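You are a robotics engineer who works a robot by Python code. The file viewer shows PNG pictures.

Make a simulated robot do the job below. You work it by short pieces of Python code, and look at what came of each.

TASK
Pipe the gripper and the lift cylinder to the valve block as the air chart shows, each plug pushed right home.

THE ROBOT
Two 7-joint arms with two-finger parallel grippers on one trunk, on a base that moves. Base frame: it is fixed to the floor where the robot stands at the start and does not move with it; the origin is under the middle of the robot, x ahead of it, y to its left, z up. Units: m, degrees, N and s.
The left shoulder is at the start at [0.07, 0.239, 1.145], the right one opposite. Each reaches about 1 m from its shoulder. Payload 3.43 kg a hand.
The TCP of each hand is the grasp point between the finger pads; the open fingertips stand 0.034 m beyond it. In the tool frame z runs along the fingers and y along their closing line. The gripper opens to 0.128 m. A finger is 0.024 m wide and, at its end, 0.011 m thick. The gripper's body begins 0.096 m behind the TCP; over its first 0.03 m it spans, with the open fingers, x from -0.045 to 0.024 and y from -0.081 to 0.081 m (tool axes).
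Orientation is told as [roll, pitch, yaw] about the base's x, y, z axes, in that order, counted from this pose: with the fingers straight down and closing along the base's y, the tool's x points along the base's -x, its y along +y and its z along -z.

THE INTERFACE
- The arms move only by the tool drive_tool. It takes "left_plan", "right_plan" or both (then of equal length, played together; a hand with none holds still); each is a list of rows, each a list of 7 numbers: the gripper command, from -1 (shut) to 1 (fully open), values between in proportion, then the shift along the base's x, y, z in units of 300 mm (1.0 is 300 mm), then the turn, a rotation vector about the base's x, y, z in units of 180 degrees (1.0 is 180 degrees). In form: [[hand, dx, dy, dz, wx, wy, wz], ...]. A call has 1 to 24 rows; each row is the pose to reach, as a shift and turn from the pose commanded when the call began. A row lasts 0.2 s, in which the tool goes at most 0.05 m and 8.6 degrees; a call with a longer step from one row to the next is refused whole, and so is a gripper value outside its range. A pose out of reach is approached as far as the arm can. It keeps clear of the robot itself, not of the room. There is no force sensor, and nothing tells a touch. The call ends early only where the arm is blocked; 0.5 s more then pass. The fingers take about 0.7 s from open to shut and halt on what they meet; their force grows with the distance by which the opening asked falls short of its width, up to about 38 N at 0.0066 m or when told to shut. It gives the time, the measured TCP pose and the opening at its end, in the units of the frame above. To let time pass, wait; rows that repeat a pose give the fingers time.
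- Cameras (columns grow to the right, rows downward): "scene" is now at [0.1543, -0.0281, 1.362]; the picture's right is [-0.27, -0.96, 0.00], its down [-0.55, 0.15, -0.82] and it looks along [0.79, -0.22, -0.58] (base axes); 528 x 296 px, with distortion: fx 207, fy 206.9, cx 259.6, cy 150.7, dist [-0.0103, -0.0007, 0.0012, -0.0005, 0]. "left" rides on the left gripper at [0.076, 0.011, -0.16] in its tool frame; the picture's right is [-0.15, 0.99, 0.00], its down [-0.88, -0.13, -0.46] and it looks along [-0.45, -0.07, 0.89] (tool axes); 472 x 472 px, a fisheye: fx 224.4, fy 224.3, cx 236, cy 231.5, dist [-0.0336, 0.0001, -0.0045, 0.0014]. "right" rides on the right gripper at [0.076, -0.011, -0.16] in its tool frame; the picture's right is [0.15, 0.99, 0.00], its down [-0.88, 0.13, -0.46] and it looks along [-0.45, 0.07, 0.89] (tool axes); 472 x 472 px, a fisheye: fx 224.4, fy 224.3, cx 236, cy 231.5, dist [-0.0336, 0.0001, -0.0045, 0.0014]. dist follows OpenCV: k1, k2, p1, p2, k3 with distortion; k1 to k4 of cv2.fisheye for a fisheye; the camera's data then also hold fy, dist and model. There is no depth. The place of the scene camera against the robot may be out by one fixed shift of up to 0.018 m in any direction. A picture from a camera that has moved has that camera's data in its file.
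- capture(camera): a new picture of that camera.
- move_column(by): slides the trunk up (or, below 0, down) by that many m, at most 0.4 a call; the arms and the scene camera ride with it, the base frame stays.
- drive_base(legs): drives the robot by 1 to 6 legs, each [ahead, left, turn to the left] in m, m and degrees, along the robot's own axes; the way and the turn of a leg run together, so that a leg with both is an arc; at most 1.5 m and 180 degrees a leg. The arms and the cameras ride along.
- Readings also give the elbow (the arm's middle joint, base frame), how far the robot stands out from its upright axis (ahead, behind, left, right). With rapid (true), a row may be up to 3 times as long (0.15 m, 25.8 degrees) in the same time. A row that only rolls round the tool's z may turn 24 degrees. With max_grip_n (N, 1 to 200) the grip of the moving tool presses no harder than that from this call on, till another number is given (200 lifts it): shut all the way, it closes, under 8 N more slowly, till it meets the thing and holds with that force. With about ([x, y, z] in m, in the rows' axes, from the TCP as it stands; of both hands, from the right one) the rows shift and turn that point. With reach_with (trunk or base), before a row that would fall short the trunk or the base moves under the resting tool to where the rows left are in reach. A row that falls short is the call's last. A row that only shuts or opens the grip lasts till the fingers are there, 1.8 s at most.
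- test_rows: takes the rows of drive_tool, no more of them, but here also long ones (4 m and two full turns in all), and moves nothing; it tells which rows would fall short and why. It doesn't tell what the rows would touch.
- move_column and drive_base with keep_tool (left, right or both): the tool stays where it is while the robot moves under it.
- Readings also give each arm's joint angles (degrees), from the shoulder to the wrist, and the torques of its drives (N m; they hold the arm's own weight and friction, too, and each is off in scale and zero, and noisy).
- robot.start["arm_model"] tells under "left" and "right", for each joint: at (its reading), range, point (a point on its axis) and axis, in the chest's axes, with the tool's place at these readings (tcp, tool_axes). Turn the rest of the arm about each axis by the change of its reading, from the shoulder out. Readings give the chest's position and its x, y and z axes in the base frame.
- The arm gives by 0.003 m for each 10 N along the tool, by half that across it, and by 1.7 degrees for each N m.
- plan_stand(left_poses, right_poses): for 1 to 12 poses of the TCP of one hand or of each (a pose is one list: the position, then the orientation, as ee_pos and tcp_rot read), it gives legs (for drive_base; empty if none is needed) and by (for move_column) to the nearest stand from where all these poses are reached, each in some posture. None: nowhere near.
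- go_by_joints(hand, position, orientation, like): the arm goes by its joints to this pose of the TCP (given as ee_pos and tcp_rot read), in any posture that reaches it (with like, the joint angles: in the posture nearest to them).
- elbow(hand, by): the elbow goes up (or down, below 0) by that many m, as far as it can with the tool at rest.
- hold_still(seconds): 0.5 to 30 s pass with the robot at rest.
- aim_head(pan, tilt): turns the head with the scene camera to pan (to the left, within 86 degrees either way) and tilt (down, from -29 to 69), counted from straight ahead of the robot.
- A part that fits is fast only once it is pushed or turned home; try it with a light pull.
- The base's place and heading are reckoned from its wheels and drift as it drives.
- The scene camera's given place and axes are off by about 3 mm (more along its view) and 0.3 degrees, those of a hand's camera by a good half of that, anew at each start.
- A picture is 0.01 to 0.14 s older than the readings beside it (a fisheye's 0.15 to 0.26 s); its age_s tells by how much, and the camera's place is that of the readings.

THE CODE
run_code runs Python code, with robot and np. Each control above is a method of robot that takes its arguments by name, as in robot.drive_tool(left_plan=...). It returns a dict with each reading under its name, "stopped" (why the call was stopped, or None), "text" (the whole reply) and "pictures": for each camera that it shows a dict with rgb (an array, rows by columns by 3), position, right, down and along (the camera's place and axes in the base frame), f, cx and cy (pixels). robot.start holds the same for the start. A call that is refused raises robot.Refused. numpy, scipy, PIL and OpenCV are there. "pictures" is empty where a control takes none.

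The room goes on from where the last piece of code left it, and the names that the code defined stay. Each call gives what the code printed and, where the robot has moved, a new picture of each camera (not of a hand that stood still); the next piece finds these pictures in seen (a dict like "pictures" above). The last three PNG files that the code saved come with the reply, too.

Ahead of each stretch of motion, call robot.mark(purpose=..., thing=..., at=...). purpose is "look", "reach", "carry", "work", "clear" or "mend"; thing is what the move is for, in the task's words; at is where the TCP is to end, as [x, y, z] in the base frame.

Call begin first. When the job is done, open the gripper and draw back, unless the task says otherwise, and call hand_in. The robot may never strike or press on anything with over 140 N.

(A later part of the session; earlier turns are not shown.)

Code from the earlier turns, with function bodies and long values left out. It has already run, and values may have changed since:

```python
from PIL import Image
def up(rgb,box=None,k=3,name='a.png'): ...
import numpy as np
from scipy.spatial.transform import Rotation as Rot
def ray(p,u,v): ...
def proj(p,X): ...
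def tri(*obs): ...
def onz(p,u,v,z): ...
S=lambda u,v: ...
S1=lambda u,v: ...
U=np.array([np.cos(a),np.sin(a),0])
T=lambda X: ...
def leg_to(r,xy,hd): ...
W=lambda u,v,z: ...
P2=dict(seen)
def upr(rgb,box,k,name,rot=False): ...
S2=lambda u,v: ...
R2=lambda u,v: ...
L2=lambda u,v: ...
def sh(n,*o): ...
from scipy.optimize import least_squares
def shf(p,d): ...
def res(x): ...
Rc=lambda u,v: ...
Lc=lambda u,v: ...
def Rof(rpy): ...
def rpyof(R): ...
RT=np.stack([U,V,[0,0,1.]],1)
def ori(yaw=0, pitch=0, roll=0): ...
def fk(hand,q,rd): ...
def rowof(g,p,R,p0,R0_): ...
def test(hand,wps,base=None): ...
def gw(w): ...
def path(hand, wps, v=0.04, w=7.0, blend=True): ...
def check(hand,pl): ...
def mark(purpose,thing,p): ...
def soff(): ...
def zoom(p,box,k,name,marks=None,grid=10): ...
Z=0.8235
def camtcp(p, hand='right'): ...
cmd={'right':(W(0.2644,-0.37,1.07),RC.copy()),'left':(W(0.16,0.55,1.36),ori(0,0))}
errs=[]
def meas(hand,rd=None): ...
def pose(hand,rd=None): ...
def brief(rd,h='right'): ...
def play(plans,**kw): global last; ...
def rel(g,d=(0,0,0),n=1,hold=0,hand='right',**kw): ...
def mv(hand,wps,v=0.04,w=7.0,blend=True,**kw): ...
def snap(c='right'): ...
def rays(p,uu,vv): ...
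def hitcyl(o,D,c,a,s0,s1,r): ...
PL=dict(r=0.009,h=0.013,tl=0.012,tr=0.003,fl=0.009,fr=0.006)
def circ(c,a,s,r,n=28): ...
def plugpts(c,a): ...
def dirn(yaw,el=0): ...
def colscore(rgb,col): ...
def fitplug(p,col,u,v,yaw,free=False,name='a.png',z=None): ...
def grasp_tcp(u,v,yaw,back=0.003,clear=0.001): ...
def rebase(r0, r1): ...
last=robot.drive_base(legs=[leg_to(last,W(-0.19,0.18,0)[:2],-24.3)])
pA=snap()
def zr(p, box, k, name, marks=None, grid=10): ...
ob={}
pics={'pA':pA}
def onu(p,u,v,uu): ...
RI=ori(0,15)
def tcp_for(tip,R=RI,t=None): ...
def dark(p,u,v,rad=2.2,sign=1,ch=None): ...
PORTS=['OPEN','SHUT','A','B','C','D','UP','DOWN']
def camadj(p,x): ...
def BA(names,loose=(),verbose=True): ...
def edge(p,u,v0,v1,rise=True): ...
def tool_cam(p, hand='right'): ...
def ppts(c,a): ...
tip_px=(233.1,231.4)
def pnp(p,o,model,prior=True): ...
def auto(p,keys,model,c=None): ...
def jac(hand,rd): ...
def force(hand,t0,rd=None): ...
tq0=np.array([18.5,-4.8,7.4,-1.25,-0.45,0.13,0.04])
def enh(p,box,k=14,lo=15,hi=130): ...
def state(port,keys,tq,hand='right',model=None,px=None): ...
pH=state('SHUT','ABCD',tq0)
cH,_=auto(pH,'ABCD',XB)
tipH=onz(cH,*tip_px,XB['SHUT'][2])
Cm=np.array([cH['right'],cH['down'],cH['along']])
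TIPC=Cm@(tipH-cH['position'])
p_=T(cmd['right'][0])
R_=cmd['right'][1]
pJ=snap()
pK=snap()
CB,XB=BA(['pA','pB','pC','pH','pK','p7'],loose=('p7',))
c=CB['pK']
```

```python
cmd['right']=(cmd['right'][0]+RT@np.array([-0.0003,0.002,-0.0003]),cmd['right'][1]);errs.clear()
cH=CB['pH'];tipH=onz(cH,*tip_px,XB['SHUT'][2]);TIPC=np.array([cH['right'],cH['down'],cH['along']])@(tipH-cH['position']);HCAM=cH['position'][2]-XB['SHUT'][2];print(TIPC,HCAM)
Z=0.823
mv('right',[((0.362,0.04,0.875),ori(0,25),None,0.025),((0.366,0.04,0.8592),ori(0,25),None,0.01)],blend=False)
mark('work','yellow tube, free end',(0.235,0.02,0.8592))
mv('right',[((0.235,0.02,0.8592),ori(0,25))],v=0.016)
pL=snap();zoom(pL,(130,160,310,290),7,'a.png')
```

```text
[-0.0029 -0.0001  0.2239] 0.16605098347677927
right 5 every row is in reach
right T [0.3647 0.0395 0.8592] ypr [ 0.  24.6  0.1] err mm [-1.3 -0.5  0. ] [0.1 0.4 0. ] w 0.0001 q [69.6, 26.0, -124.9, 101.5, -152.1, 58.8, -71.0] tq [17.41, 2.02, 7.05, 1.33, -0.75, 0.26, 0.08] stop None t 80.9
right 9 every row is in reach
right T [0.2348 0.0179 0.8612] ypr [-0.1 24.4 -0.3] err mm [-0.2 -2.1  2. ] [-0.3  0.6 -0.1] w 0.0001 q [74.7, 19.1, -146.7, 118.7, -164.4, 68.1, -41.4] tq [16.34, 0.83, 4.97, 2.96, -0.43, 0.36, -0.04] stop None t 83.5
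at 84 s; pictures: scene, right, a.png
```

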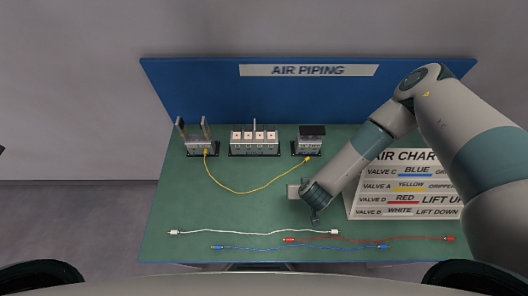

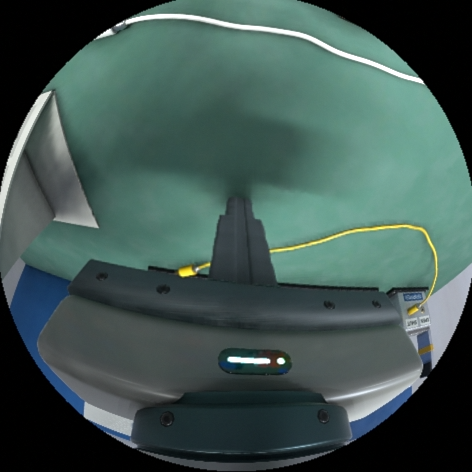

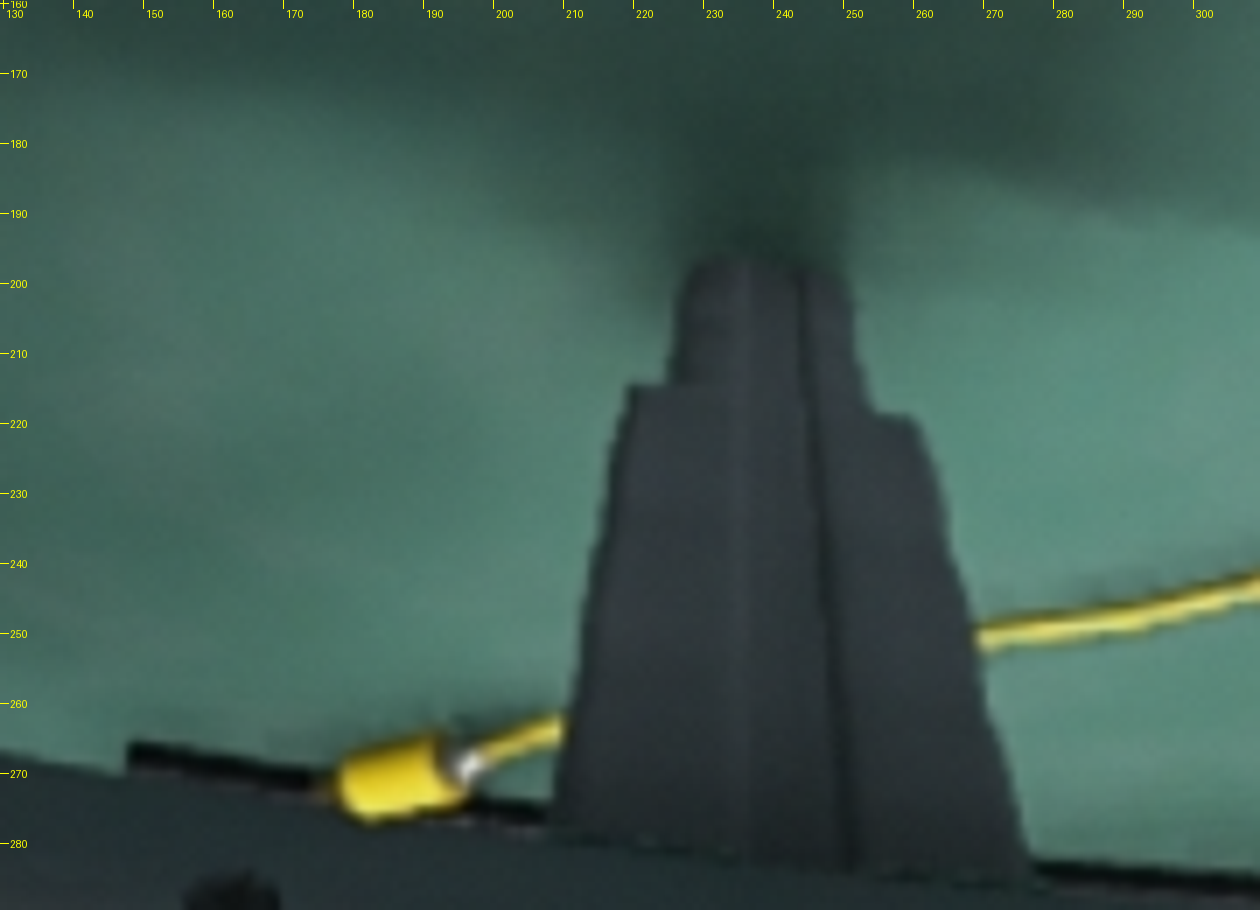

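```python
def ik(hand,p,R,q0,elz=None,rd=None):
    rd=rd or last
    def rs(q):
        a,b,pts=fk(hand,q,rd)
        return np.r_[(a-p)*1e3,Rot.from_matrix(b@R.T).as_rotvec()*300,(pts[3][2]-elz)*300 if elz else (q-q0)*1e-3]
    f=least_squares(rs,np.array(q0,float));return f.x,T(fk(hand,f.x,rd)[2][3]),f.cost
q0=np.array(last['right_joint angles']);print(T(np.array(last['right_elbow'])),last['chest position'])
for name,(p,R) in dict(now=((0.235,0.02,0.86),ori(0,25)),start=((0.366,0.04,0.86),ori(0,25)),y45=((0.235,0.02,0.86),ori(-30,15)),A=((0.38,0.265,0.907),RI),DOWN=((0.38,-0.058,0.907),RI),wR=((0.09,-0.09,0.86),ori(-90,15))).items():
    for ez in (1.34,1.30,1.26,1.22,1.18):
        q,e,c_=ik('right',W(*p),R,[60,50,-100,100,-130,50,-100],ez);print(name,ez,q.round(),e.round(2),round(c_,2))
zoom(P2['right'],(140,175,200,235),10,'a.png',proj(tool_cam(P2['right']),[[.012,-.064,.034],[-.012,-.064,.034],[.012,-.075,.034]]),grid=5)
zoom(P2['right'],(280,190,340,250),10,'b.png',proj(tool_cam(P2['right']),[[.012,.064,.034],[-.012,.064,.034],[.012,.075,.034]]),grid=5)
```

```text
[ 0.2714 -0.1861  1.3104] [0.5559, 0.227, 1.4436]
now 1.34 [  80.    9. -158.  118. -166.   64.  -26.] [ 0.29 -0.12  1.34] 0.0
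now 1.3 [  73.   21. -144.  118. -165.   69.  -44.] [ 0.26 -0.2   1.3 ] 0.0
now 1.26 [  65.   29. -131.  118. -166.   72.  -59.] [ 0.22 -0.25  1.26] 0.0
now 1.22 [  55.   35. -117.  118. -167.   75.  -71.] [ 0.17 -0.28  1.22] 0.0
now 1.18 [  43.   38. -101.  118. -169.   78.  -83.] [ 0.12 -0.3   1.18] 0.0
start 1.34 [  79.   17. -142.  100. -152.   51.  -55.] [ 0.28 -0.17  1.34] 0.0
start 1.3 [  72.   24. -129.  100. -152.   57.  -68.] [ 0.26 -0.21  1.3 ] 0.0
start 1.26 [  64.   28. -116.  100. -153.   62.  -79.] [ 0.23 -0.24  1.26] 0.0
start 1.22 [  55.   31. -103.  100. -155.   66.  -89.] [ 0.19 -0.26  1.22] 0.0
start 1.18 [  46.   32.  -90.  100. -157.   70.  -98.] [ 0.15 -0.26  1.18] 0.0
y45 1.34 [  79.   14. -146.  114. -142.   59.  -21.] [ 0.29 -0.15  1.34] 0.0
y45 1.3 [  72.   22. -134.  114. -143.   67.  -33.] [ 0.26 -0.2   1.3 ] 0.0
y45 1.26 [  64.   28. -123.  114. -145.   74.  -42.] [ 0.23 -0.24  1.26] 0.0
y45 1.22 [  55.   32. -110.  114. -147.   80.  -52.] [ 0.19 -0.26  1.22] 0.0
y45 1.18 [  45.   34.  -97.  114. -151.   85.  -61.] [ 0.15 -0.27  1.18] 0.0
A 1.34 [  78.   -4. -127.   81. -116.   55.  -78.] [ 0.29 -0.    1.34] 0.0
A 1.3 [  72.   -0. -117.   81. -122.   63.  -83.] [ 0.28 -0.03  1.3 ] 0.0
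A 1.26 [  66.    2. -106.   81. -128.   70.  -88.] [ 0.27 -0.05  1.26] 0.0
A 1.22 [  59.    3.  -96.   81. -135.   77.  -94.] [ 0.25 -0.05  1.22] 0.0
A 1.18 [  52.    4.  -85.   81. -143.   83. -101.] [ 0.22 -0.05  1.18] 0.0
DOWN 1.34 [  75.   39. -121.  102. -132.   52.  -95.] [ 0.22 -0.31  1.34] 0.0
DOWN 1.3 [  66.   42. -107.  102. -133.   59. -102.] [ 0.19 -0.32  1.3 ] 0.0
DOWN 1.26 [  57.   43.  -93.  102. -135.   65. -109.] [ 0.16 -0.33  1.26] 0.0
DOWN 1.22 [  47.   43.  -79.  102. -138.   71. -116.] [ 0.13 -0.33  1.22] 0.0
DOWN 1.18 [  38.   40.  -65.  102. -142.   77. -124.] [ 0.1  -0.32  1.18] 0.0
wR 1.34 [  80.   10. -166.  126. -146.   55.   55.] [ 0.29 -0.13  1.34] 0.0
wR 1.3 [  72.   28. -148.  126. -143.   68.   34.] [ 0.24 -0.24  1.3 ] 0.0
wR 1.26 [  62.   38. -132.  126. -143.   78.   20.] [ 0.18 -0.3   1.26] 0.0
wR 1.22 [  49.   44. -114.  126. -146.   87.    8.] [ 0.12 -0.34  1.22] 0.0
wR 1.18 [  33.   47.  -94.  126. -150.   94.   -3.] [ 0.05 -0.35  1.18] 0.0
at 84 s; pictures: a.png, b.png
```

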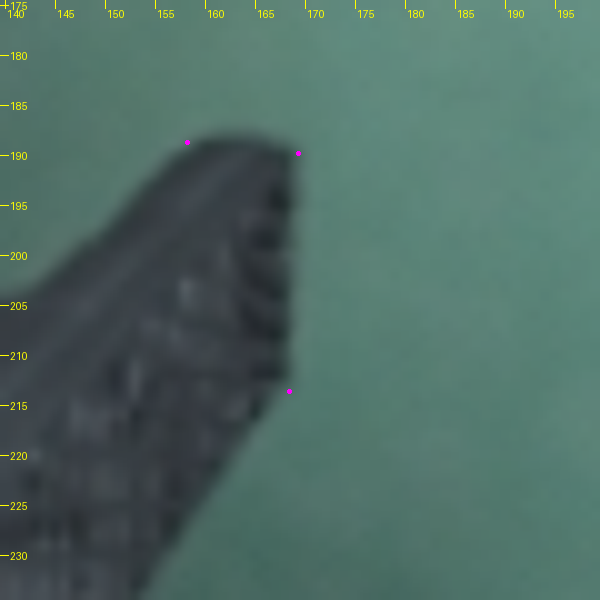

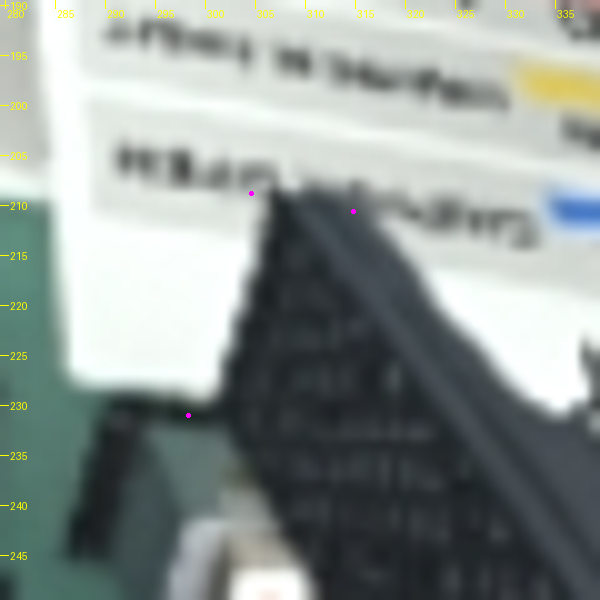

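```python
mark('mend','yellow tube, free end',(0.366,0.04,0.856))
mv('right',[((0.27,0.025,0.88),ori(0,25)),((0.360,0.04,0.877),ori(0,25)),((0.367,0.04,0.860),ori(0,25),None,0.01)],v=0.03,blend=False)
tq=np.array(last['right_joint torques']);pM=snap()
rel(None,(0,0,-0.006),2);print(force('right',tq))
pN=snap();Image.fromarray(np.hstack([enh(p,(205,165,275,225),10,10,160) for p in(pM,pN)])).save('a.png')
for p in(pM,pN):
    c_,o_=auto(p,['UP','DOWN','D','C','B'],XB);print(T(c_['position']),T(p['position']))
```

```text
right 7 every row is in reach
right T [0.3666 0.0395 0.8615] ypr [ 0.1 24.5 -0. ] err mm [-0.4 -0.5  1.5] [-0.   0.5  0.1] w 0.0001 q [70.3, 25.3, -126.0, 100.8, -151.7, 57.9, -70.5] tq [17.79, 1.08, 6.87, 1.47, -0.71, 0.26, 0.09] stop None t 85.4
right T [0.3665 0.0404 0.855 ] ypr [ 0.1 24.5 -0. ] err mm [-0.5  0.4  1. ] [-0.   0.5  0.1] w 0.0001 q [69.8, 25.2, -126.0, 100.2, -152.0, 57.5, -70.5] tq [16.64, 1.54, 6.24, 1.06, -0.45, 0.19, 0.02] stop None t 86.0
[ 0.5 -0.1 -2.8]
pnp [1.1 0.  1.4] [-0.1  -0.03 -0.07] res [ 0.1  0.  -0.1  0.   0.1  0.  -0.  -0.  -0.1 -0. ]
[0.2328 0.0279 0.9757] [0.2317 0.0278 0.9743]
pnp [2.6 0.1 1.4] [-0.03 -0.03  0.04] res [-0.2  0.2  0.2 -0.1  0.1 -0.   0.  -0.  -0.   0. ]
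[0.2323 0.0283 0.9705] [0.2298 0.0281 0.9691]
at 86 s; pictures: scene, right, a.png
```

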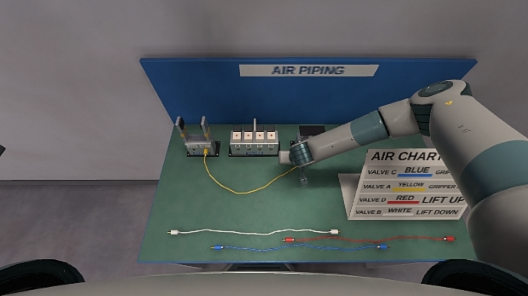

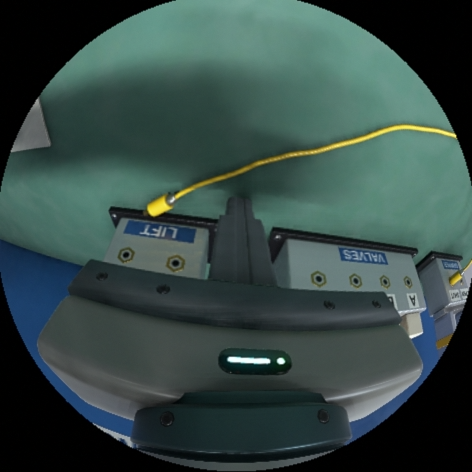

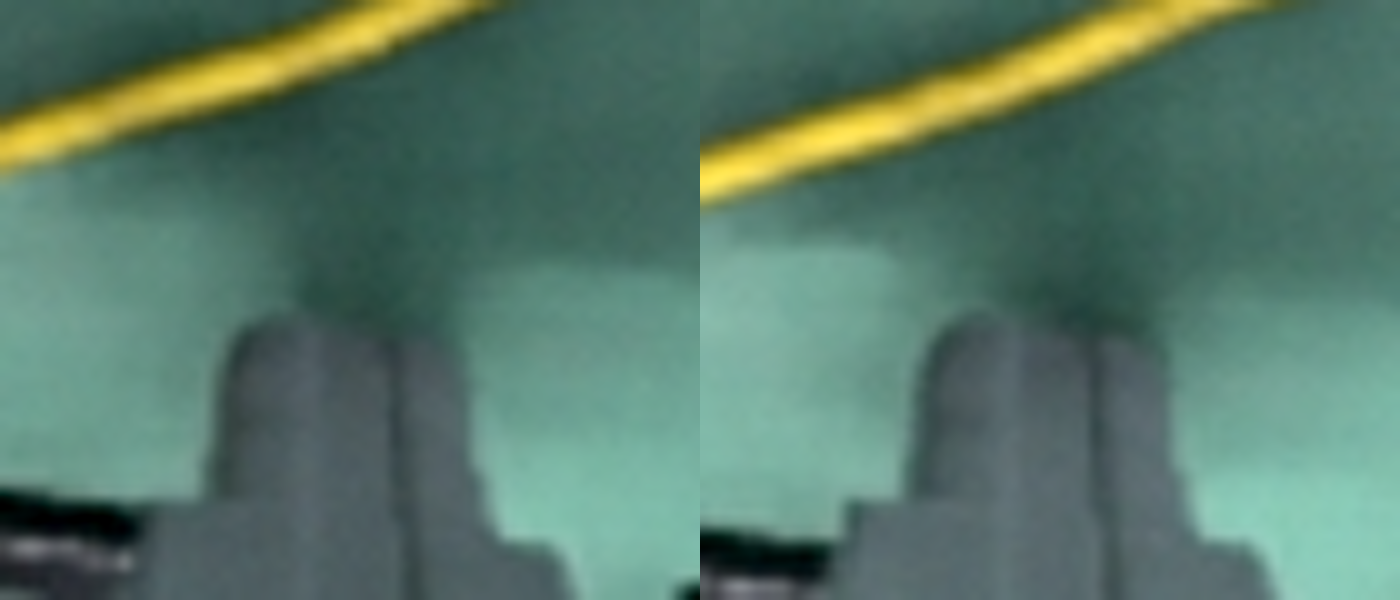

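```python
cmd['right']=(cmd['right'][0]+RT@np.array([-0.0005,-0.0003,0.0007]),cmd['right'][1]);errs.clear()
mark('work','yellow tube, free end',(0.245,0.02,0.856))
mv('right',[((0.34,0.036,0.8555),ori(-3,25)),((0.245,0.02,0.8555),ori(-22,25))],v=0.016)
pL=snap();zoom(pL,(130,160,310,290),7,'a.png')
```

```text
right 8 every row is in reach
right T [0.2454 0.019  0.8563] ypr [-21.8  24.7   0.1] err mm [ 0.4 -1.   0.8] [0.2 0.2 0.2] w 0.0001 q [59.4, 27.8, -121.5, 114.4, -157.8, 81.9, -46.9] tq [12.67, 2.07, 5.0, 4.18, 0.06, 0.12, -0.03] stop None t 88.1
at 88 s; pictures: scene, right, a.png
```

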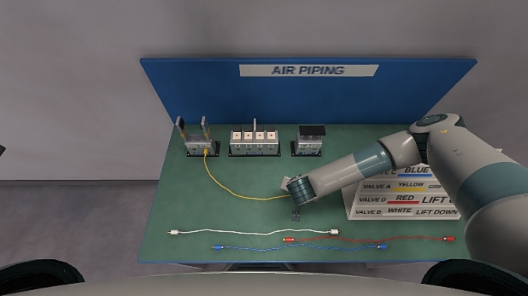

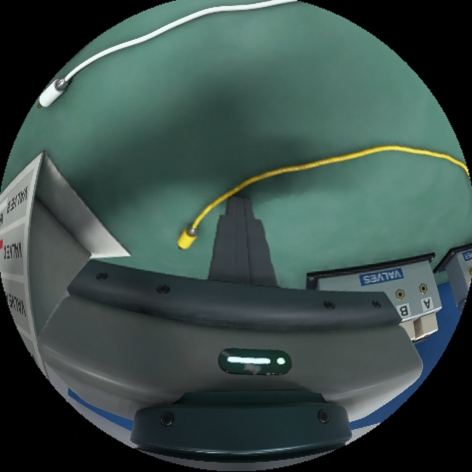

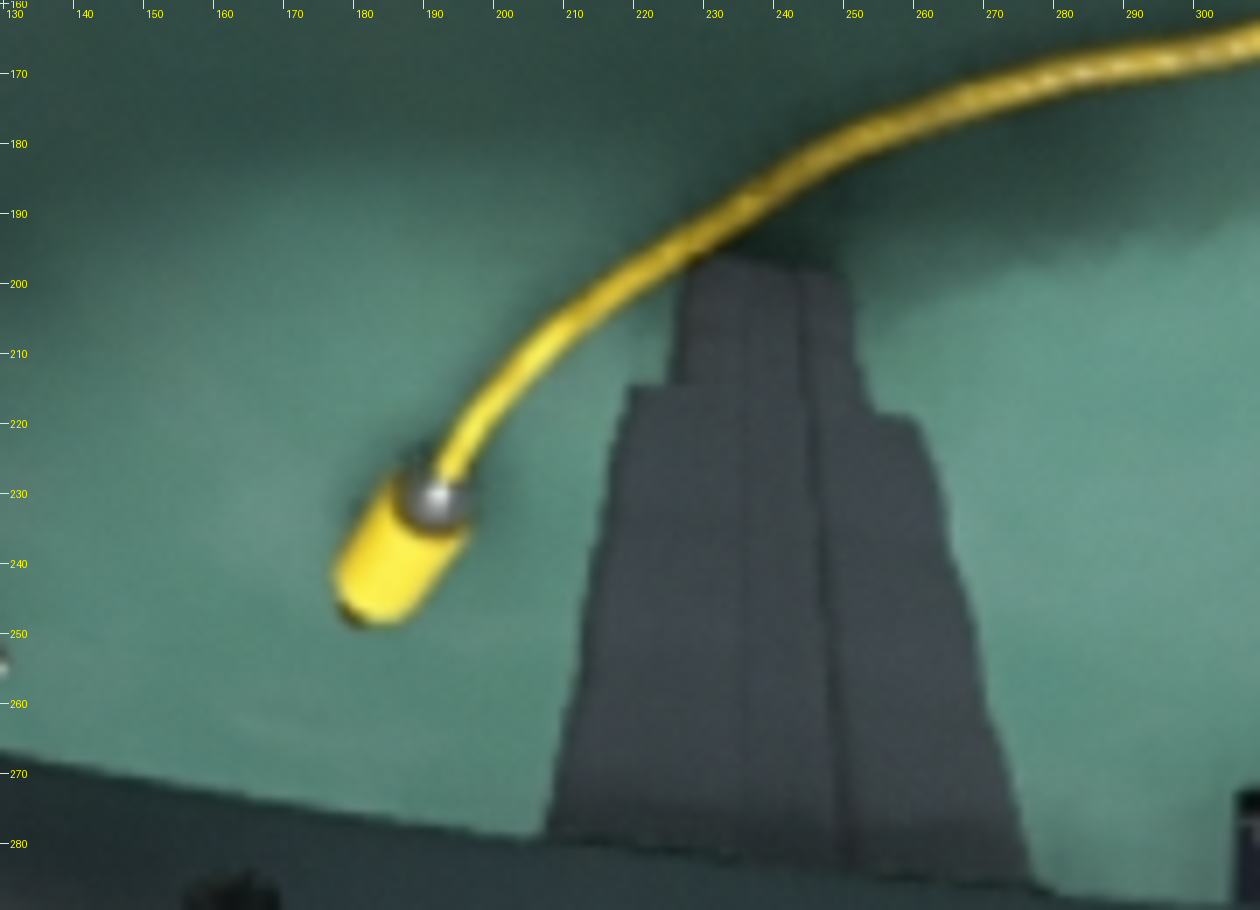

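```python
Z=0.820;ZC=0.8215
print(T(onz(pL,186,239,ZC+.0075)))
X=T(onz(pL,186,239,ZC+.0075))
fp=fitplug(pL,'yellow',X[0],X[1],-42,z=ZC+.0075,name='b.png')
g,Rg=grasp_tcp(*fp);print(g)
mark('reach','yellow tube, second plug',g)
mv('right',[((0.258,0.015,0.885),ori(-25,22),-0.9,0.015),(g+[-0.004,0.004,0.04],Rg,gw(0.034),0.025)])
pO=snap();fp=fitplug(pO,'yellow',*fp,z=ZC+.0075)
```

```text
[ 0.2878 -0.0483  0.829 ]
plug [283.72 -44.58 -47.47]
[ 0.2764 -0.0366  0.8569]
right 6 every row is in reach
right T [ 0.2731 -0.0333  0.8978] ypr [-47.5  14.5   0. ] err mm [ 0.7 -0.7  0.9] [ 0.4  0.3 -0. ] w 0.0342 q [63.6, 36.7, -111.6, 114.0, -137.6, 78.2, -40.2] tq [15.8, 3.52, 7.32, 3.05, -0.3, 0.26, 0.0] stop None t 89.9
plug [279.76 -57.23 -51.53]
at 90 s; pictures: scene, right, b.png, a.png
```

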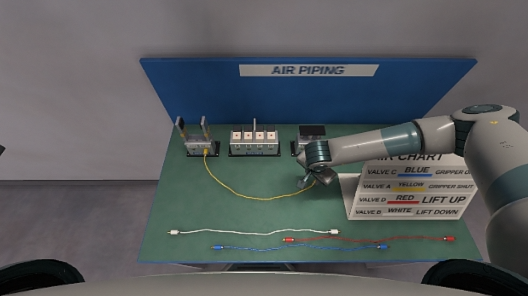

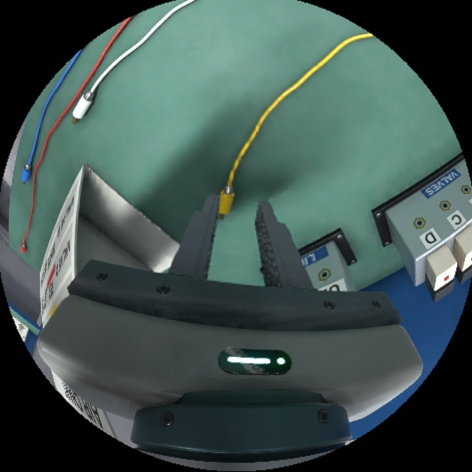

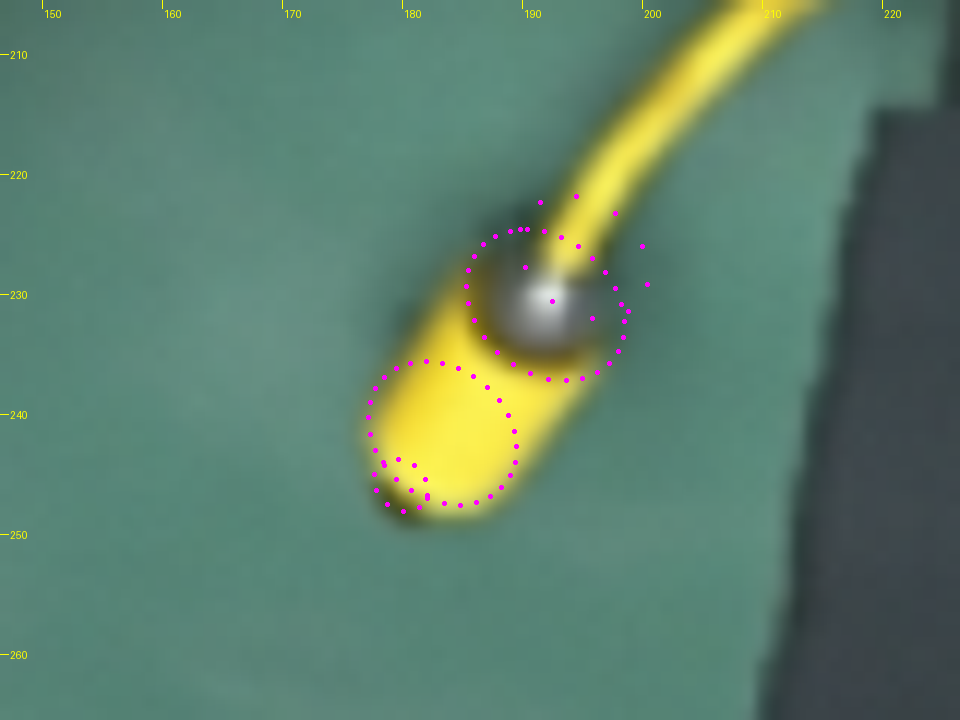

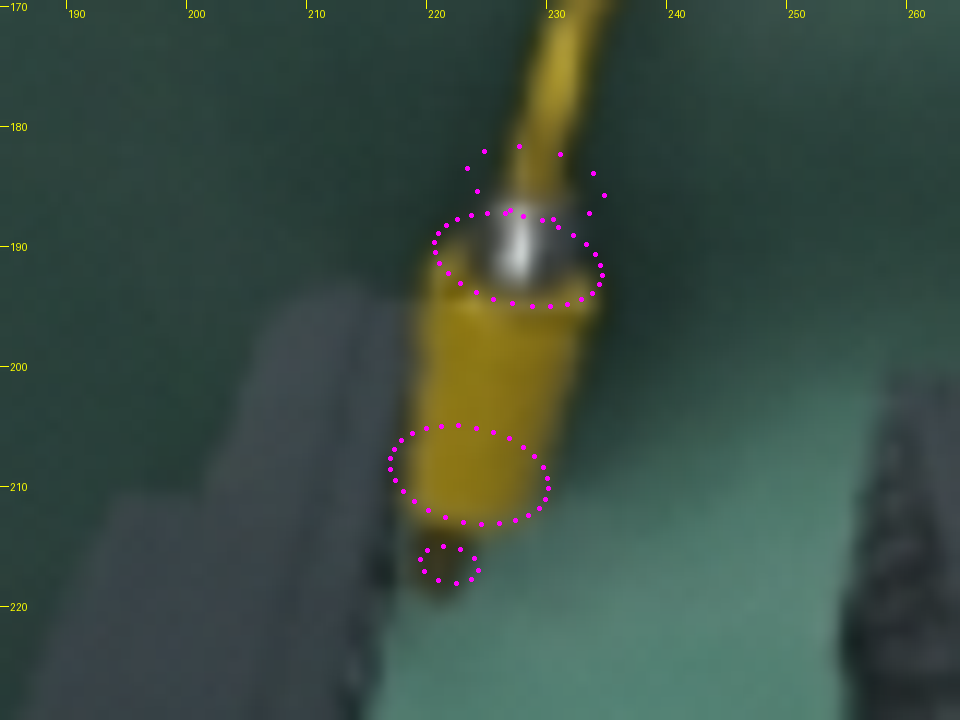

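```python
PL.update(tl=0.0125)
g,Rg=grasp_tcp(*fp);print(g)
mark('reach','yellow tube, second plug',g)
mv('right',[(g+[-0.001,0.001,0.02],Rg,gw(0.032),0.015),(g,Rg,gw(0.03),0.01)],blend=False)
zg=[last['right_ee_pos'][2]];pP=snap()
rel(-1);zg.append(last['right_ee_pos'][2]);pQ=snap()
zoom(pP,(215,185,265,245),12,'a.png',grid=5);zoom(pQ,(215,185,265,245),12,'b.png',[tip_px],grid=5)
```

```text
[ 0.273  -0.0487  0.8569]
right 4 every row is in reach
right T [ 0.2738 -0.0491  0.8569] ypr [-51.5  14.6  -0.2] err mm [ 0.9 -0.3 -0. ] [0.2 0.4 0.1] w 0.03 q [60.0, 36.7, -111.7, 108.3, -139.5, 74.9, -39.0] tq [15.58, 3.47, 6.98, 2.79, -0.18, 0.31, -0.09] stop None t 91.4
right T [ 0.2738 -0.049   0.8567] ypr [-51.3  14.9   0.2] err mm [ 0.8 -0.3 -0.2] [ 0.2 -0.1  0.2] w 0.0134 q [59.8, 36.7, -111.8, 108.5, -140.3, 75.1, -38.5] tq [14.11, 4.58, 6.39, 3.46, -0.02, 0.36, 0.02] stop None t 92.4
at 92 s; pictures: scene, right, a.png, b.png
```

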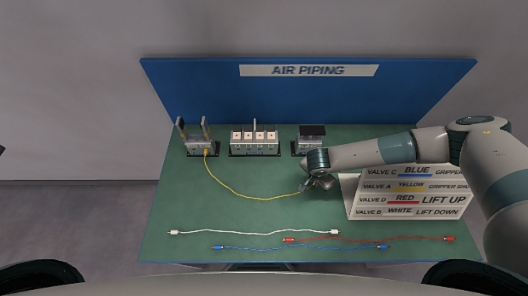

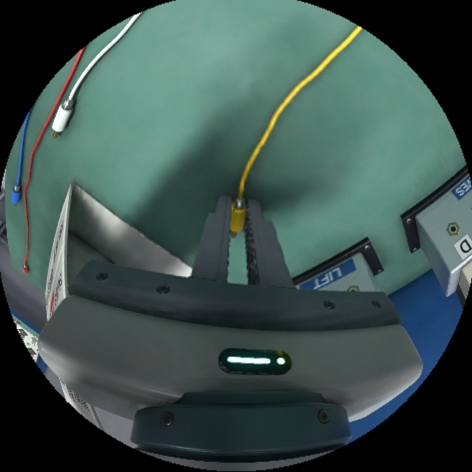

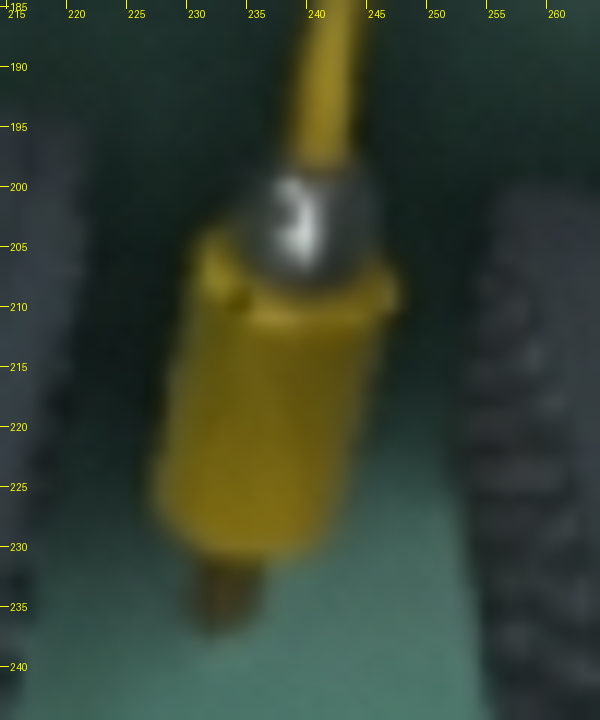

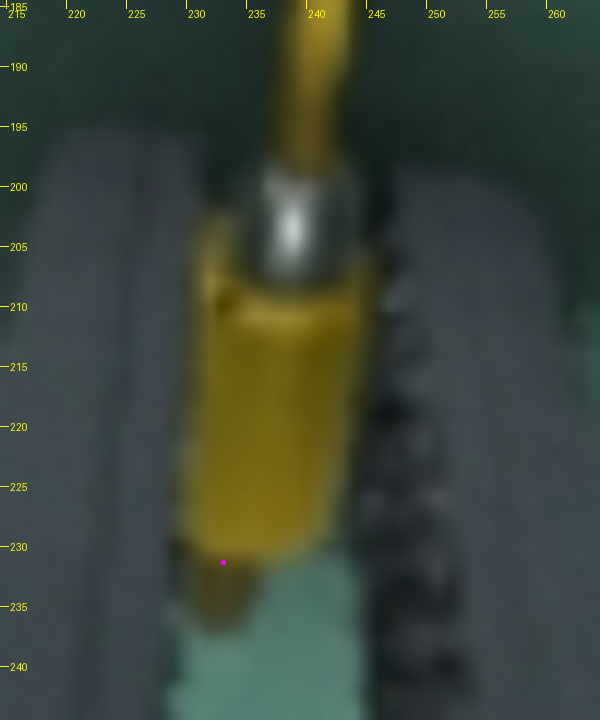

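```python
RI=ori(-0.3,15.4)
ZG0,ZI0=0.8606,0.9075
zg=0.8568
tgt=np.array([0.358,XB['A'][1]-0.0003,ZI0+zg-ZG0])
mark('carry','yellow plug to valve port A',tgt)
mv('right',[(g+[0,0.005,0.04],Rg,None,0.02),((0.27,0.10,0.92),ori(-30,15),None,0.035),((0.30,0.24,0.912),ori(-5,15),None,0.03),(tgt-[0.02,0,0],RI,None,0.02),(tgt,RI,None,0.01)])
def visible(p,port,used=()):
    ks=[]
    for k in PORTS:
        if k in used or k==port: continue
        q=proj(p,W(*XB[k]));u,v=q
        if np.hypot(u-236,v-231.5)>218 or v>262: continue
        if 196<u<282: continue
        ks.append(k)
    return ks
used={'SHUT'}
def lineup(port,px,hand='right',keys=None,name='a.png',extra=None):
    p=snap(hand);keys=keys or visible(p,port,used);print(keys)
    c,o=auto(p,keys,XB)
    if extra: o.update(extra);c,f=pnp(p,o,XB);print('res',(f.fun[:-6]*.25).round(1))
    q=proj(c,W(*XB[port]));d=(XB[port]-T(onz(c,*px,XB[port][2])))*1e3
    print('port px',q,'port-tip mm',d.round(1),'cam above port',round(c['position'][2]-XB[port][2],4))
    zoom(p,(212,200,262,262),16,name,[px,q],grid=5);return p,c,d/1e3
px=(232.7,235.4)
pR,cR,d=lineup('A',px);print('want cam above port',HCAM+zg-ZG0)
```

```text
right 16 every row is in reach
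right T [0.3586 0.2638 0.9026] ypr [-0.2 15.1  0. ] err mm [ 0.6 -1.3 -1.1] [0.  0.3 0.1] w 0.0134 q [68.7, 1.4, -112.7, 85.1, -127.5, 68.0, -80.7] tq [19.69, -2.5, 8.3, 0.87, -0.55, 0.17, 0.06] stop None t 96.1
['OPEN', 'B', 'C', 'D', 'UP', 'DOWN']
pnp [-1.1  0.2 -0.3] [-0.06  0.02  0.  ] res [ 0.   0.  -0.  -0.  -0.   0.   0.1 -0.  -0.  -0.  -0.1  0.1]
port px [230.9539 245.206 ] port-tip mm [14.1 -0.   0. ] cam above port 0.1622
want cam above port 0.16225098347677913
at 96 s; pictures: scene, right, a.png
```

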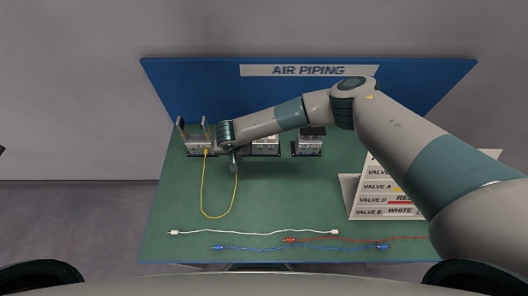

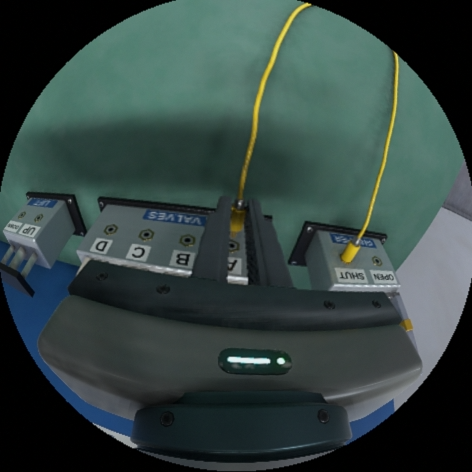

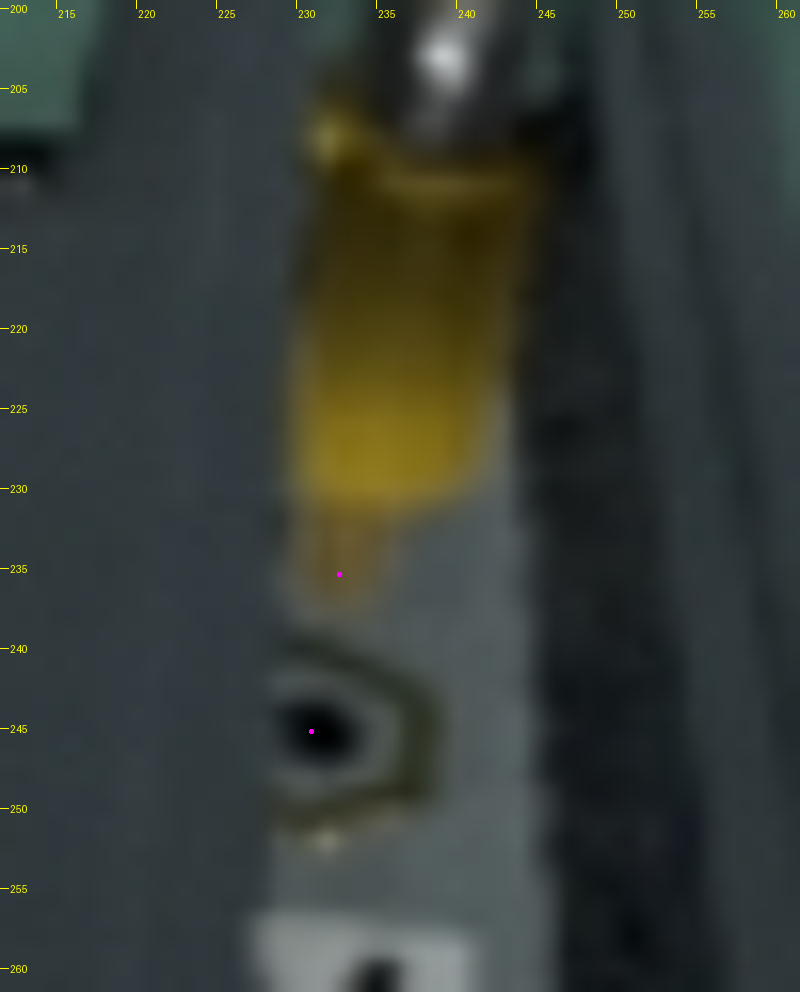

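```python
def depth(port,px,hand,tq,keys=None):
    p=snap(hand);c,o=auto(p,keys or visible(p,port,used),XB);d=(T(onz(c,*px,XB[port][2]))-XB[port])*1e3;F=force(hand,tq)
    print('>>> depth',d.round(1),'F',F,'cam above',round(c['position'][2]-XB[port][2],4));return p,d,F
def insert(port,px,d,hand='right',dz=0,what='',keys=None):
    tq=np.array(last[hand+'_joint torques']);p0,R_=cmd[hand]
    mark('work',what,T(p0)+[d[0]+0.012,d[1],dz])
    xs=[x for x in (d[0]*.45,d[0]*.85,d[0]+.002,d[0]+.007)]
    play({hand:[(-1,p0+RT@np.array([x,d[1],dz]),R_) for x in xs]})
    p1,d1,F1=depth(port,px,hand,tq,keys);ps_=[p1]
    if d1[0]<2.2 or F1[0]>13:
        print('NOT ENTERED');Image.fromarray(enh(p1,(215,195,260,255))).save('a.png');return ps_,tq,False
    rel(None,(0.0165,0,0),4,hand=hand)
    p2,d2,F2=depth(port,px,hand,tq,keys);ps_.append(p2)
    rel(None,(-0.0175,0,0),4,hand=hand)
    p3,d3,F3=depth(port,px,hand,tq,keys);ps_.append(p3)
    Image.fromarray(np.hstack([enh(p,(220,192,256,252)) for p in ps_])).save('a.png')
    return ps_,tq,abs(d3[0]-d2[0])<0.7
res_=insert('A',(232.7,235.7),np.array([0.0138,0.0002]),what='yellow plug into valve port A');print(res_[2])
```

```text
right T [0.37   0.265  0.9036] ypr [-0.3 14.5  0. ] err mm [-8.8 -0.2 -0.1] [0.  0.9 0. ] w 0.0134 q [68.9, 1.0, -112.2, 81.9, -125.3, 66.8, -83.9] tq [24.81, -0.22, 9.62, -5.13, -4.25, -0.08, -0.05] stop None t 97.1
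pnp [-0.6 -0.1 -1.4] [-0.09  0.02  0.  ] res [-0.  -0.   0.1  0.  -0.  -0.1  0.   0.  -0.   0. ]
>>> depth [-0.4  0.2  0. ] F [16.1  3.1 -5.7] cam above 0.1632
NOT ENTERED
False
at 97 s; pictures: scene, right, a.png
```

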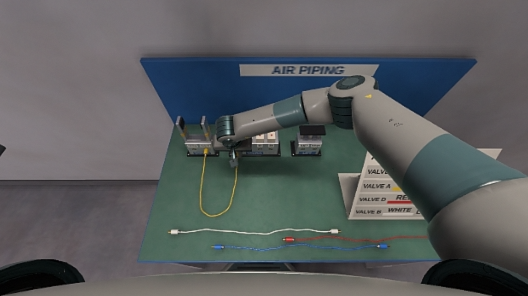

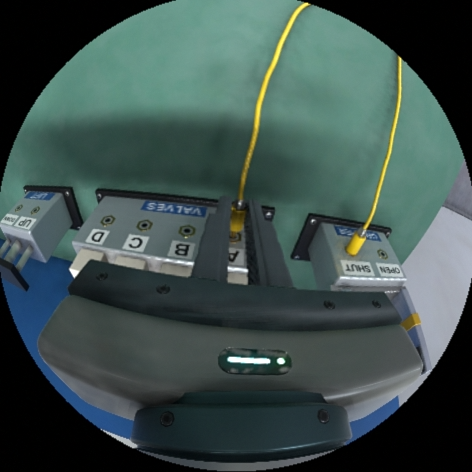

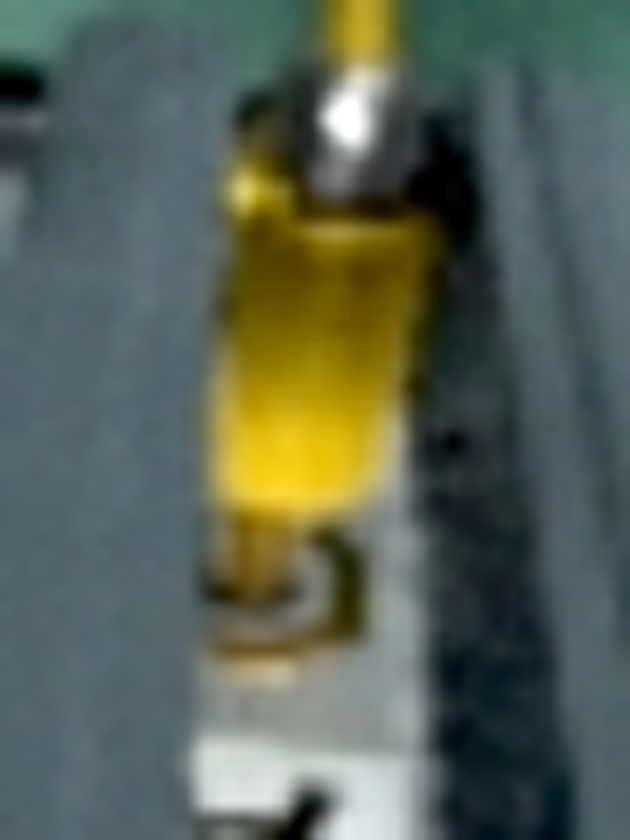

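```python
p1=res_[0][0];c1,o1=auto(p1,visible(p1,'A',used),XB);q=proj(c1,W(*XB['A']));print(q)
ringp=lambda c,k,r,du=0:proj(c,circ(W(*XB[k]),U,du,r,20))
def zoome(p,box,k,name,marks=None,lo=15,hi=130,grid=2):
    q=dict(p);q['rgb']=(np.clip((p['rgb'].astype(np.float32)-lo)/(hi-lo),0,1)**0.8*255).astype(np.uint8);zoom(q,box,k,name,marks,grid)
zoome(p1,(224,224,244,250),36,'a.png',list(ringp(c1,'A',0.003))+list(ringp(c1,'A',0.006)))
zoome(pR,(224,224,244,256),30,'b.png',list(ringp(cR,'A',0.003))+list(ringp(cR,'A',0.006)))
np.set_printoptions(linewidth=200)
print(p1['rgb'][228:244,228:240,0]);print(p1['rgb'][228:244,228:240,2]);print(pR['rgb'][228:252,228:240,0].astype(int)-pR['rgb'][228:252,228:240,2])
```

```text
pnp [-0.6 -0.1 -1.4] [-0.09  0.02  0.  ] res [-0.  -0.   0.1  0.  -0.  -0.1  0.   0.  -0.   0. ]
[232.4203 235.9987]
[[ 45  58  86 110 120 122 124 124 123 120 117 115]
 [ 45  56  83 107 120 124 127 127 125 120 118 114]
 [ 46  55  74  95 111 120 125 124 124 119 116 108]
 [ 44  47  61  73  82  93  99 102 106  99  91  84]
 [ 43  42  56  61  61  74  77  79  82  69  58  58]
 [ 42  43  58  65  60  71  71  67  65  44  32  39]
 [ 43  43  55  61  58  67  67  65  67  54  37  27]
 [ 43  38  50  57  56  62  61  58  63  60  46  26]
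 [ 43  33  38  46  50  56  51  46  52  60  49  29]
 [ 44  32  26  30  42  46  39  36  46  59  48  29]
 [ 44  41  42  42  43  43  43  50  61  63  49  31]
 [ 46  45  48  52  56  53  53  56  59  54  43  32]
 [ 46  49  50  56  60  62  59  55  53  49  45  41]
 [ 49  54  53  51  54  54  55  54  59  64  65  62]
 [ 49  61  66  72  80  85  88  85  74  74  73  68]
 [ 48  61  70  78  84  88  93  89  77  74  73  70]]
[[52 49 47 38 26 19 20 20 20 17 17 22]
 [52 49 47 39 30 23 24 25 23 21 23 29]
 [54 52 46 39 32 30 32 31 33 34 38 43]
 [53 47 42 31 20 20 22 28 37 38 39 45]
 [53 44 42 29 13 18 19 26 36 33 31 40]
 [52 46 46 36 20 25 25 28 36 24 18 30]
 [52 44 41 32 19 25 29 35 48 42 28 19]
 [51 37 36 30 20 24 28 36 52 54 39 16]
 [50 33 26 23 19 24 25 30 46 57 42 18]
 [52 34 19 15 20 24 21 26 42 56 41 16]
 [52 45 39 33 30 30 34 44 57 57 38 15]
 [53 48 43 42 45 44 45 48 49 41 27 14]
 [52 48 40 40 42 46 43 38 34 29 25 25]
 [54 51 39 29 27 27 28 29 35 44 49 52]
 [55 59 55 51 52 56 60 61 55 61 65 65]
 [55 62 64 64 66 69 74 75 67 69 72 72]]
[[ -8  10  42  76 100 110 112 112 112 110 108 101]
 [ -9   7  38  73  97 108 111 111 110 108 103  92]
 [-10   3  29  60  85  99 103 102  97  92  82  68]
 [-10   0  21  47  70  81  85  81  73  63  50  36]
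 [-10   0  17  38  57  66  67  59  47  33  19   8]
 [ -9   0  16  36  50  57  55  45  29  12   1  -6]
 [ -9   0  17  36  48  53  49  37  19   4  -7 -11]
 [-10   0  15  33  45  49  44  30  12  -2 -10 -12]
 [-10  -3  10  25  37  41  35  21   6  -5 -11 -12]
 [-12  -7   3  14  23  27  22  11   0  -7 -11 -11]
 [-12  -9  -4   4  10  11   9   2  -4  -9 -10 -10]
 [-12  -9  -4  -1   2   2   0  -4  -7  -9 -10 -10]
 [-11  -8  -4  -1   1   1  -1  -4  -7  -8  -9 -10]
 [-10  -8  -5  -2   1   1   1  -1  -3  -6  -7  -9]
 [-11 -10  -8  -4  -2  -1   0   1   0   0  -2  -6]
 [-11 -10  -7  -5  -5  -4  -3  -1   2   4   3  -2]
 [-11  -9  -7  -5  -4  -5  -5  -3   1   6   7   2]
 [-11 -10  -7  -4  -3  -5  -6  -5   0   6   8   3]
 [-11  -9  -7  -5  -5  -5  -6  -5   0   6   9   2]
 [-12  -9  -8  -7  -7  -6  -6  -3   2   8   8   1]
 [ -9  -6  -6  -7  -5  -3   0   3   8  11   8   0]
 [ -6  -1  -1  -1   1   4   8  11  13  12   7  -1]
 [ -3   4   7   8  11  13  14  15  13   8   1  -5]
 [ -4   4  10  14  16  15  13  11   6   1  -5  -9]]
at 97 s; pictures: a.png, b.png
```

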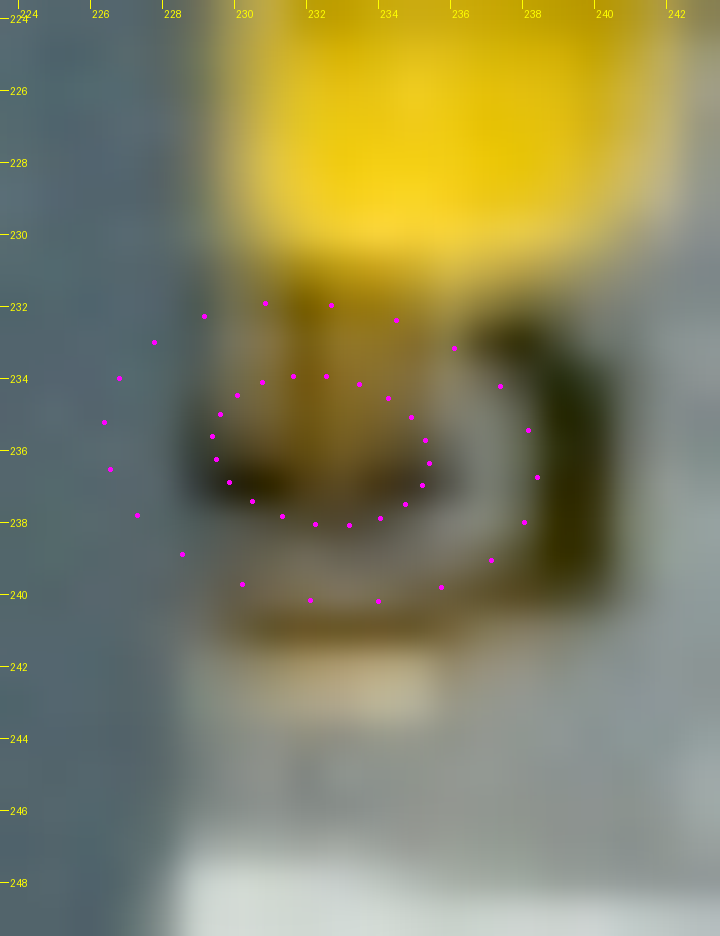

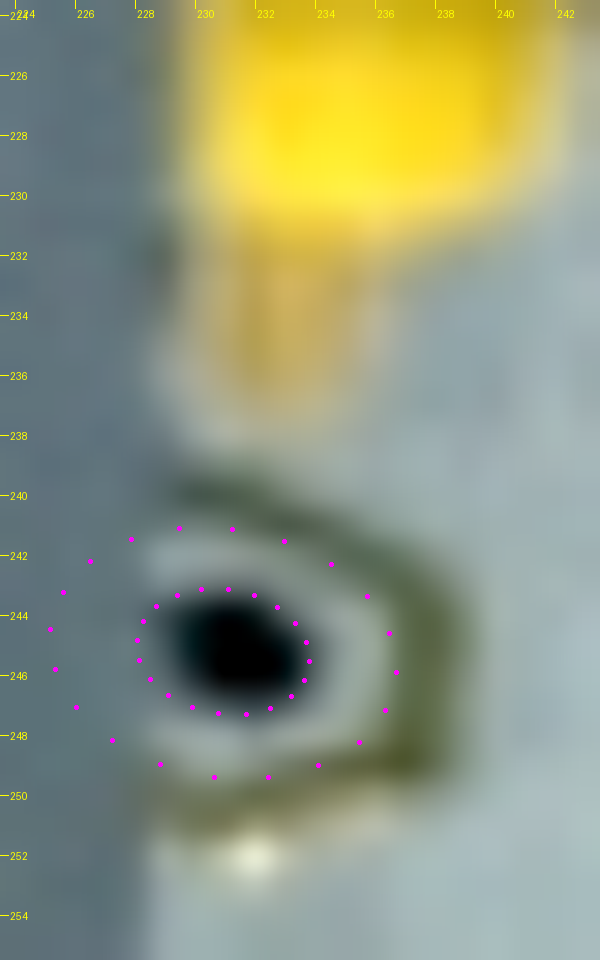

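```python
tq=res_[1]
mark('mend','yellow plug into valve port A',T(cmd['right'][0])+[0.005,0,0.0014])
p0,R_=cmd['right']
play({'right':[(-1,p0+RT@np.array(x),R_) for x in ([-0.006,0,0.0007],[-0.009,0,0.0014],[-0.009,0,0.0014],[-0.005,0,0.0014],[-0.001,0,0.0014])]})
p1,d1,F1=depth('A',(232.7,235.5),'right',tq)
zoome(p1,(224,224,244,250),30,'a.png')
```

```text
right T [0.3743 0.2649 0.904 ] ypr [-0.3 14.6  0. ] err mm [-3.5 -0.4 -1.1] [0.  0.8 0. ] w 0.0134 q [69.1, 1.1, -112.2, 82.1, -125.6, 66.7, -83.8] tq [22.84, -1.98, 9.57, -1.87, -2.22, 0.1, -0.04] stop None t 98.5
pnp [-0.1  0.1 -0.5] [-0.05  0.01  0.02] res [-0.  -0.  -0.  -0.  -0.   0.   0.   0.1 -0.  -0.1]
>>> depth [3.3 0.  0. ] F [ 6.9  1.4 -0.7] cam above 0.1635
at 99 s; pictures: scene, a.png
```

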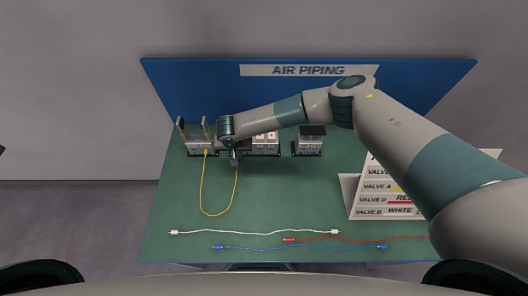

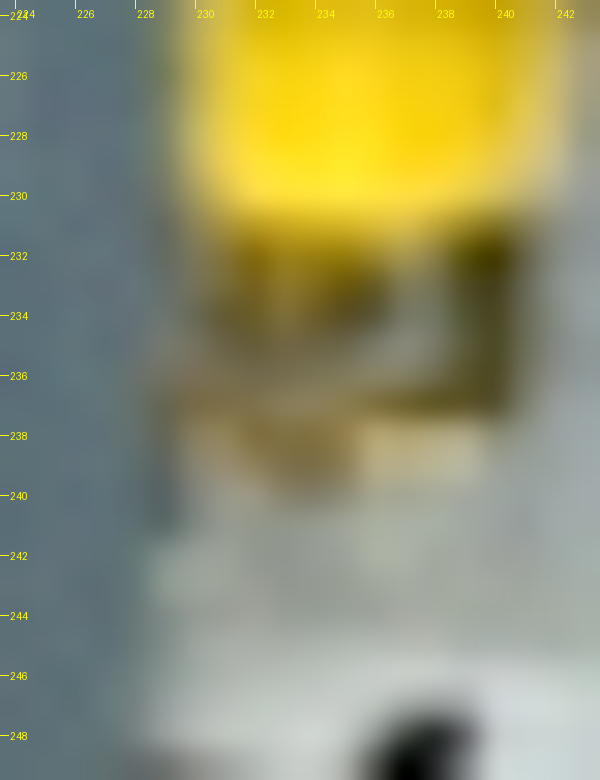

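```python
def home(port,px,hand,tq,push,keys=None):
    rel(None,(push,0,0),4,hand=hand)
    p2,d2,F2=depth(port,px,hand,tq,keys)
    rel(None,(-0.0175,0,0),4,hand=hand)
    p3,d3,F3=depth(port,px,hand,tq,keys)
    Image.fromarray(np.hstack([enh(p,(220,192,256,252)) for p in (p2,p3)])).save('a.png');return p2,p3
mark('work','yellow plug into valve port A',T(cmd['right'][0])+[0.005,0,0])
pS=home('A',(232.7,235.5),'right',tq,0.0175)
```

```text
right T [0.3827 0.2646 0.9041] ypr [-0.3 13.8 -0.3] err mm [-12.6  -0.6  -1. ] [-0.3  1.6  0. ] w 0.0134 q [69.2, 0.5, -111.7, 78.8, -122.9, 65.8, -87.3] tq [30.14, 0.81, 11.81, -10.96, -8.05, -0.73, -0.16] stop None t 99.7
pnp [-0.5  1.2 -0.7] [ 0.02  0.01 -0.04] res [-0.  -0.  -0.   0.   0.  -0.   0.   0.1 -0.  -0.1]
>>> depth [12.1 -0.1  0. ] F [32.   6.6 -9.6] cam above 0.1659
right T [0.3825 0.2643 0.9033] ypr [-0.3 15.5  0.1] err mm [ 4.7 -0.9 -1.8] [ 0.1 -0.1  0. ] w 0.0134 q [69.2, 1.1, -112.3, 81.7, -126.2, 66.4, -83.8] tq [18.69, -3.8, 8.23, 3.86, 1.2, 0.26, 0.09] stop None t 100.9
pnp [ 1.3 -1.1 -0.4] [-0.01 -0.01 -0.09] res [-0.   0.   0.  -0.1 -0.1  0.1  0.1  0.1 -0.  -0. ]
>>> depth [12.2 -0.1  0. ] F [-8.2 -1.6  5. ] cam above 0.1618
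at 101 s; pictures: scene, right, a.png
```

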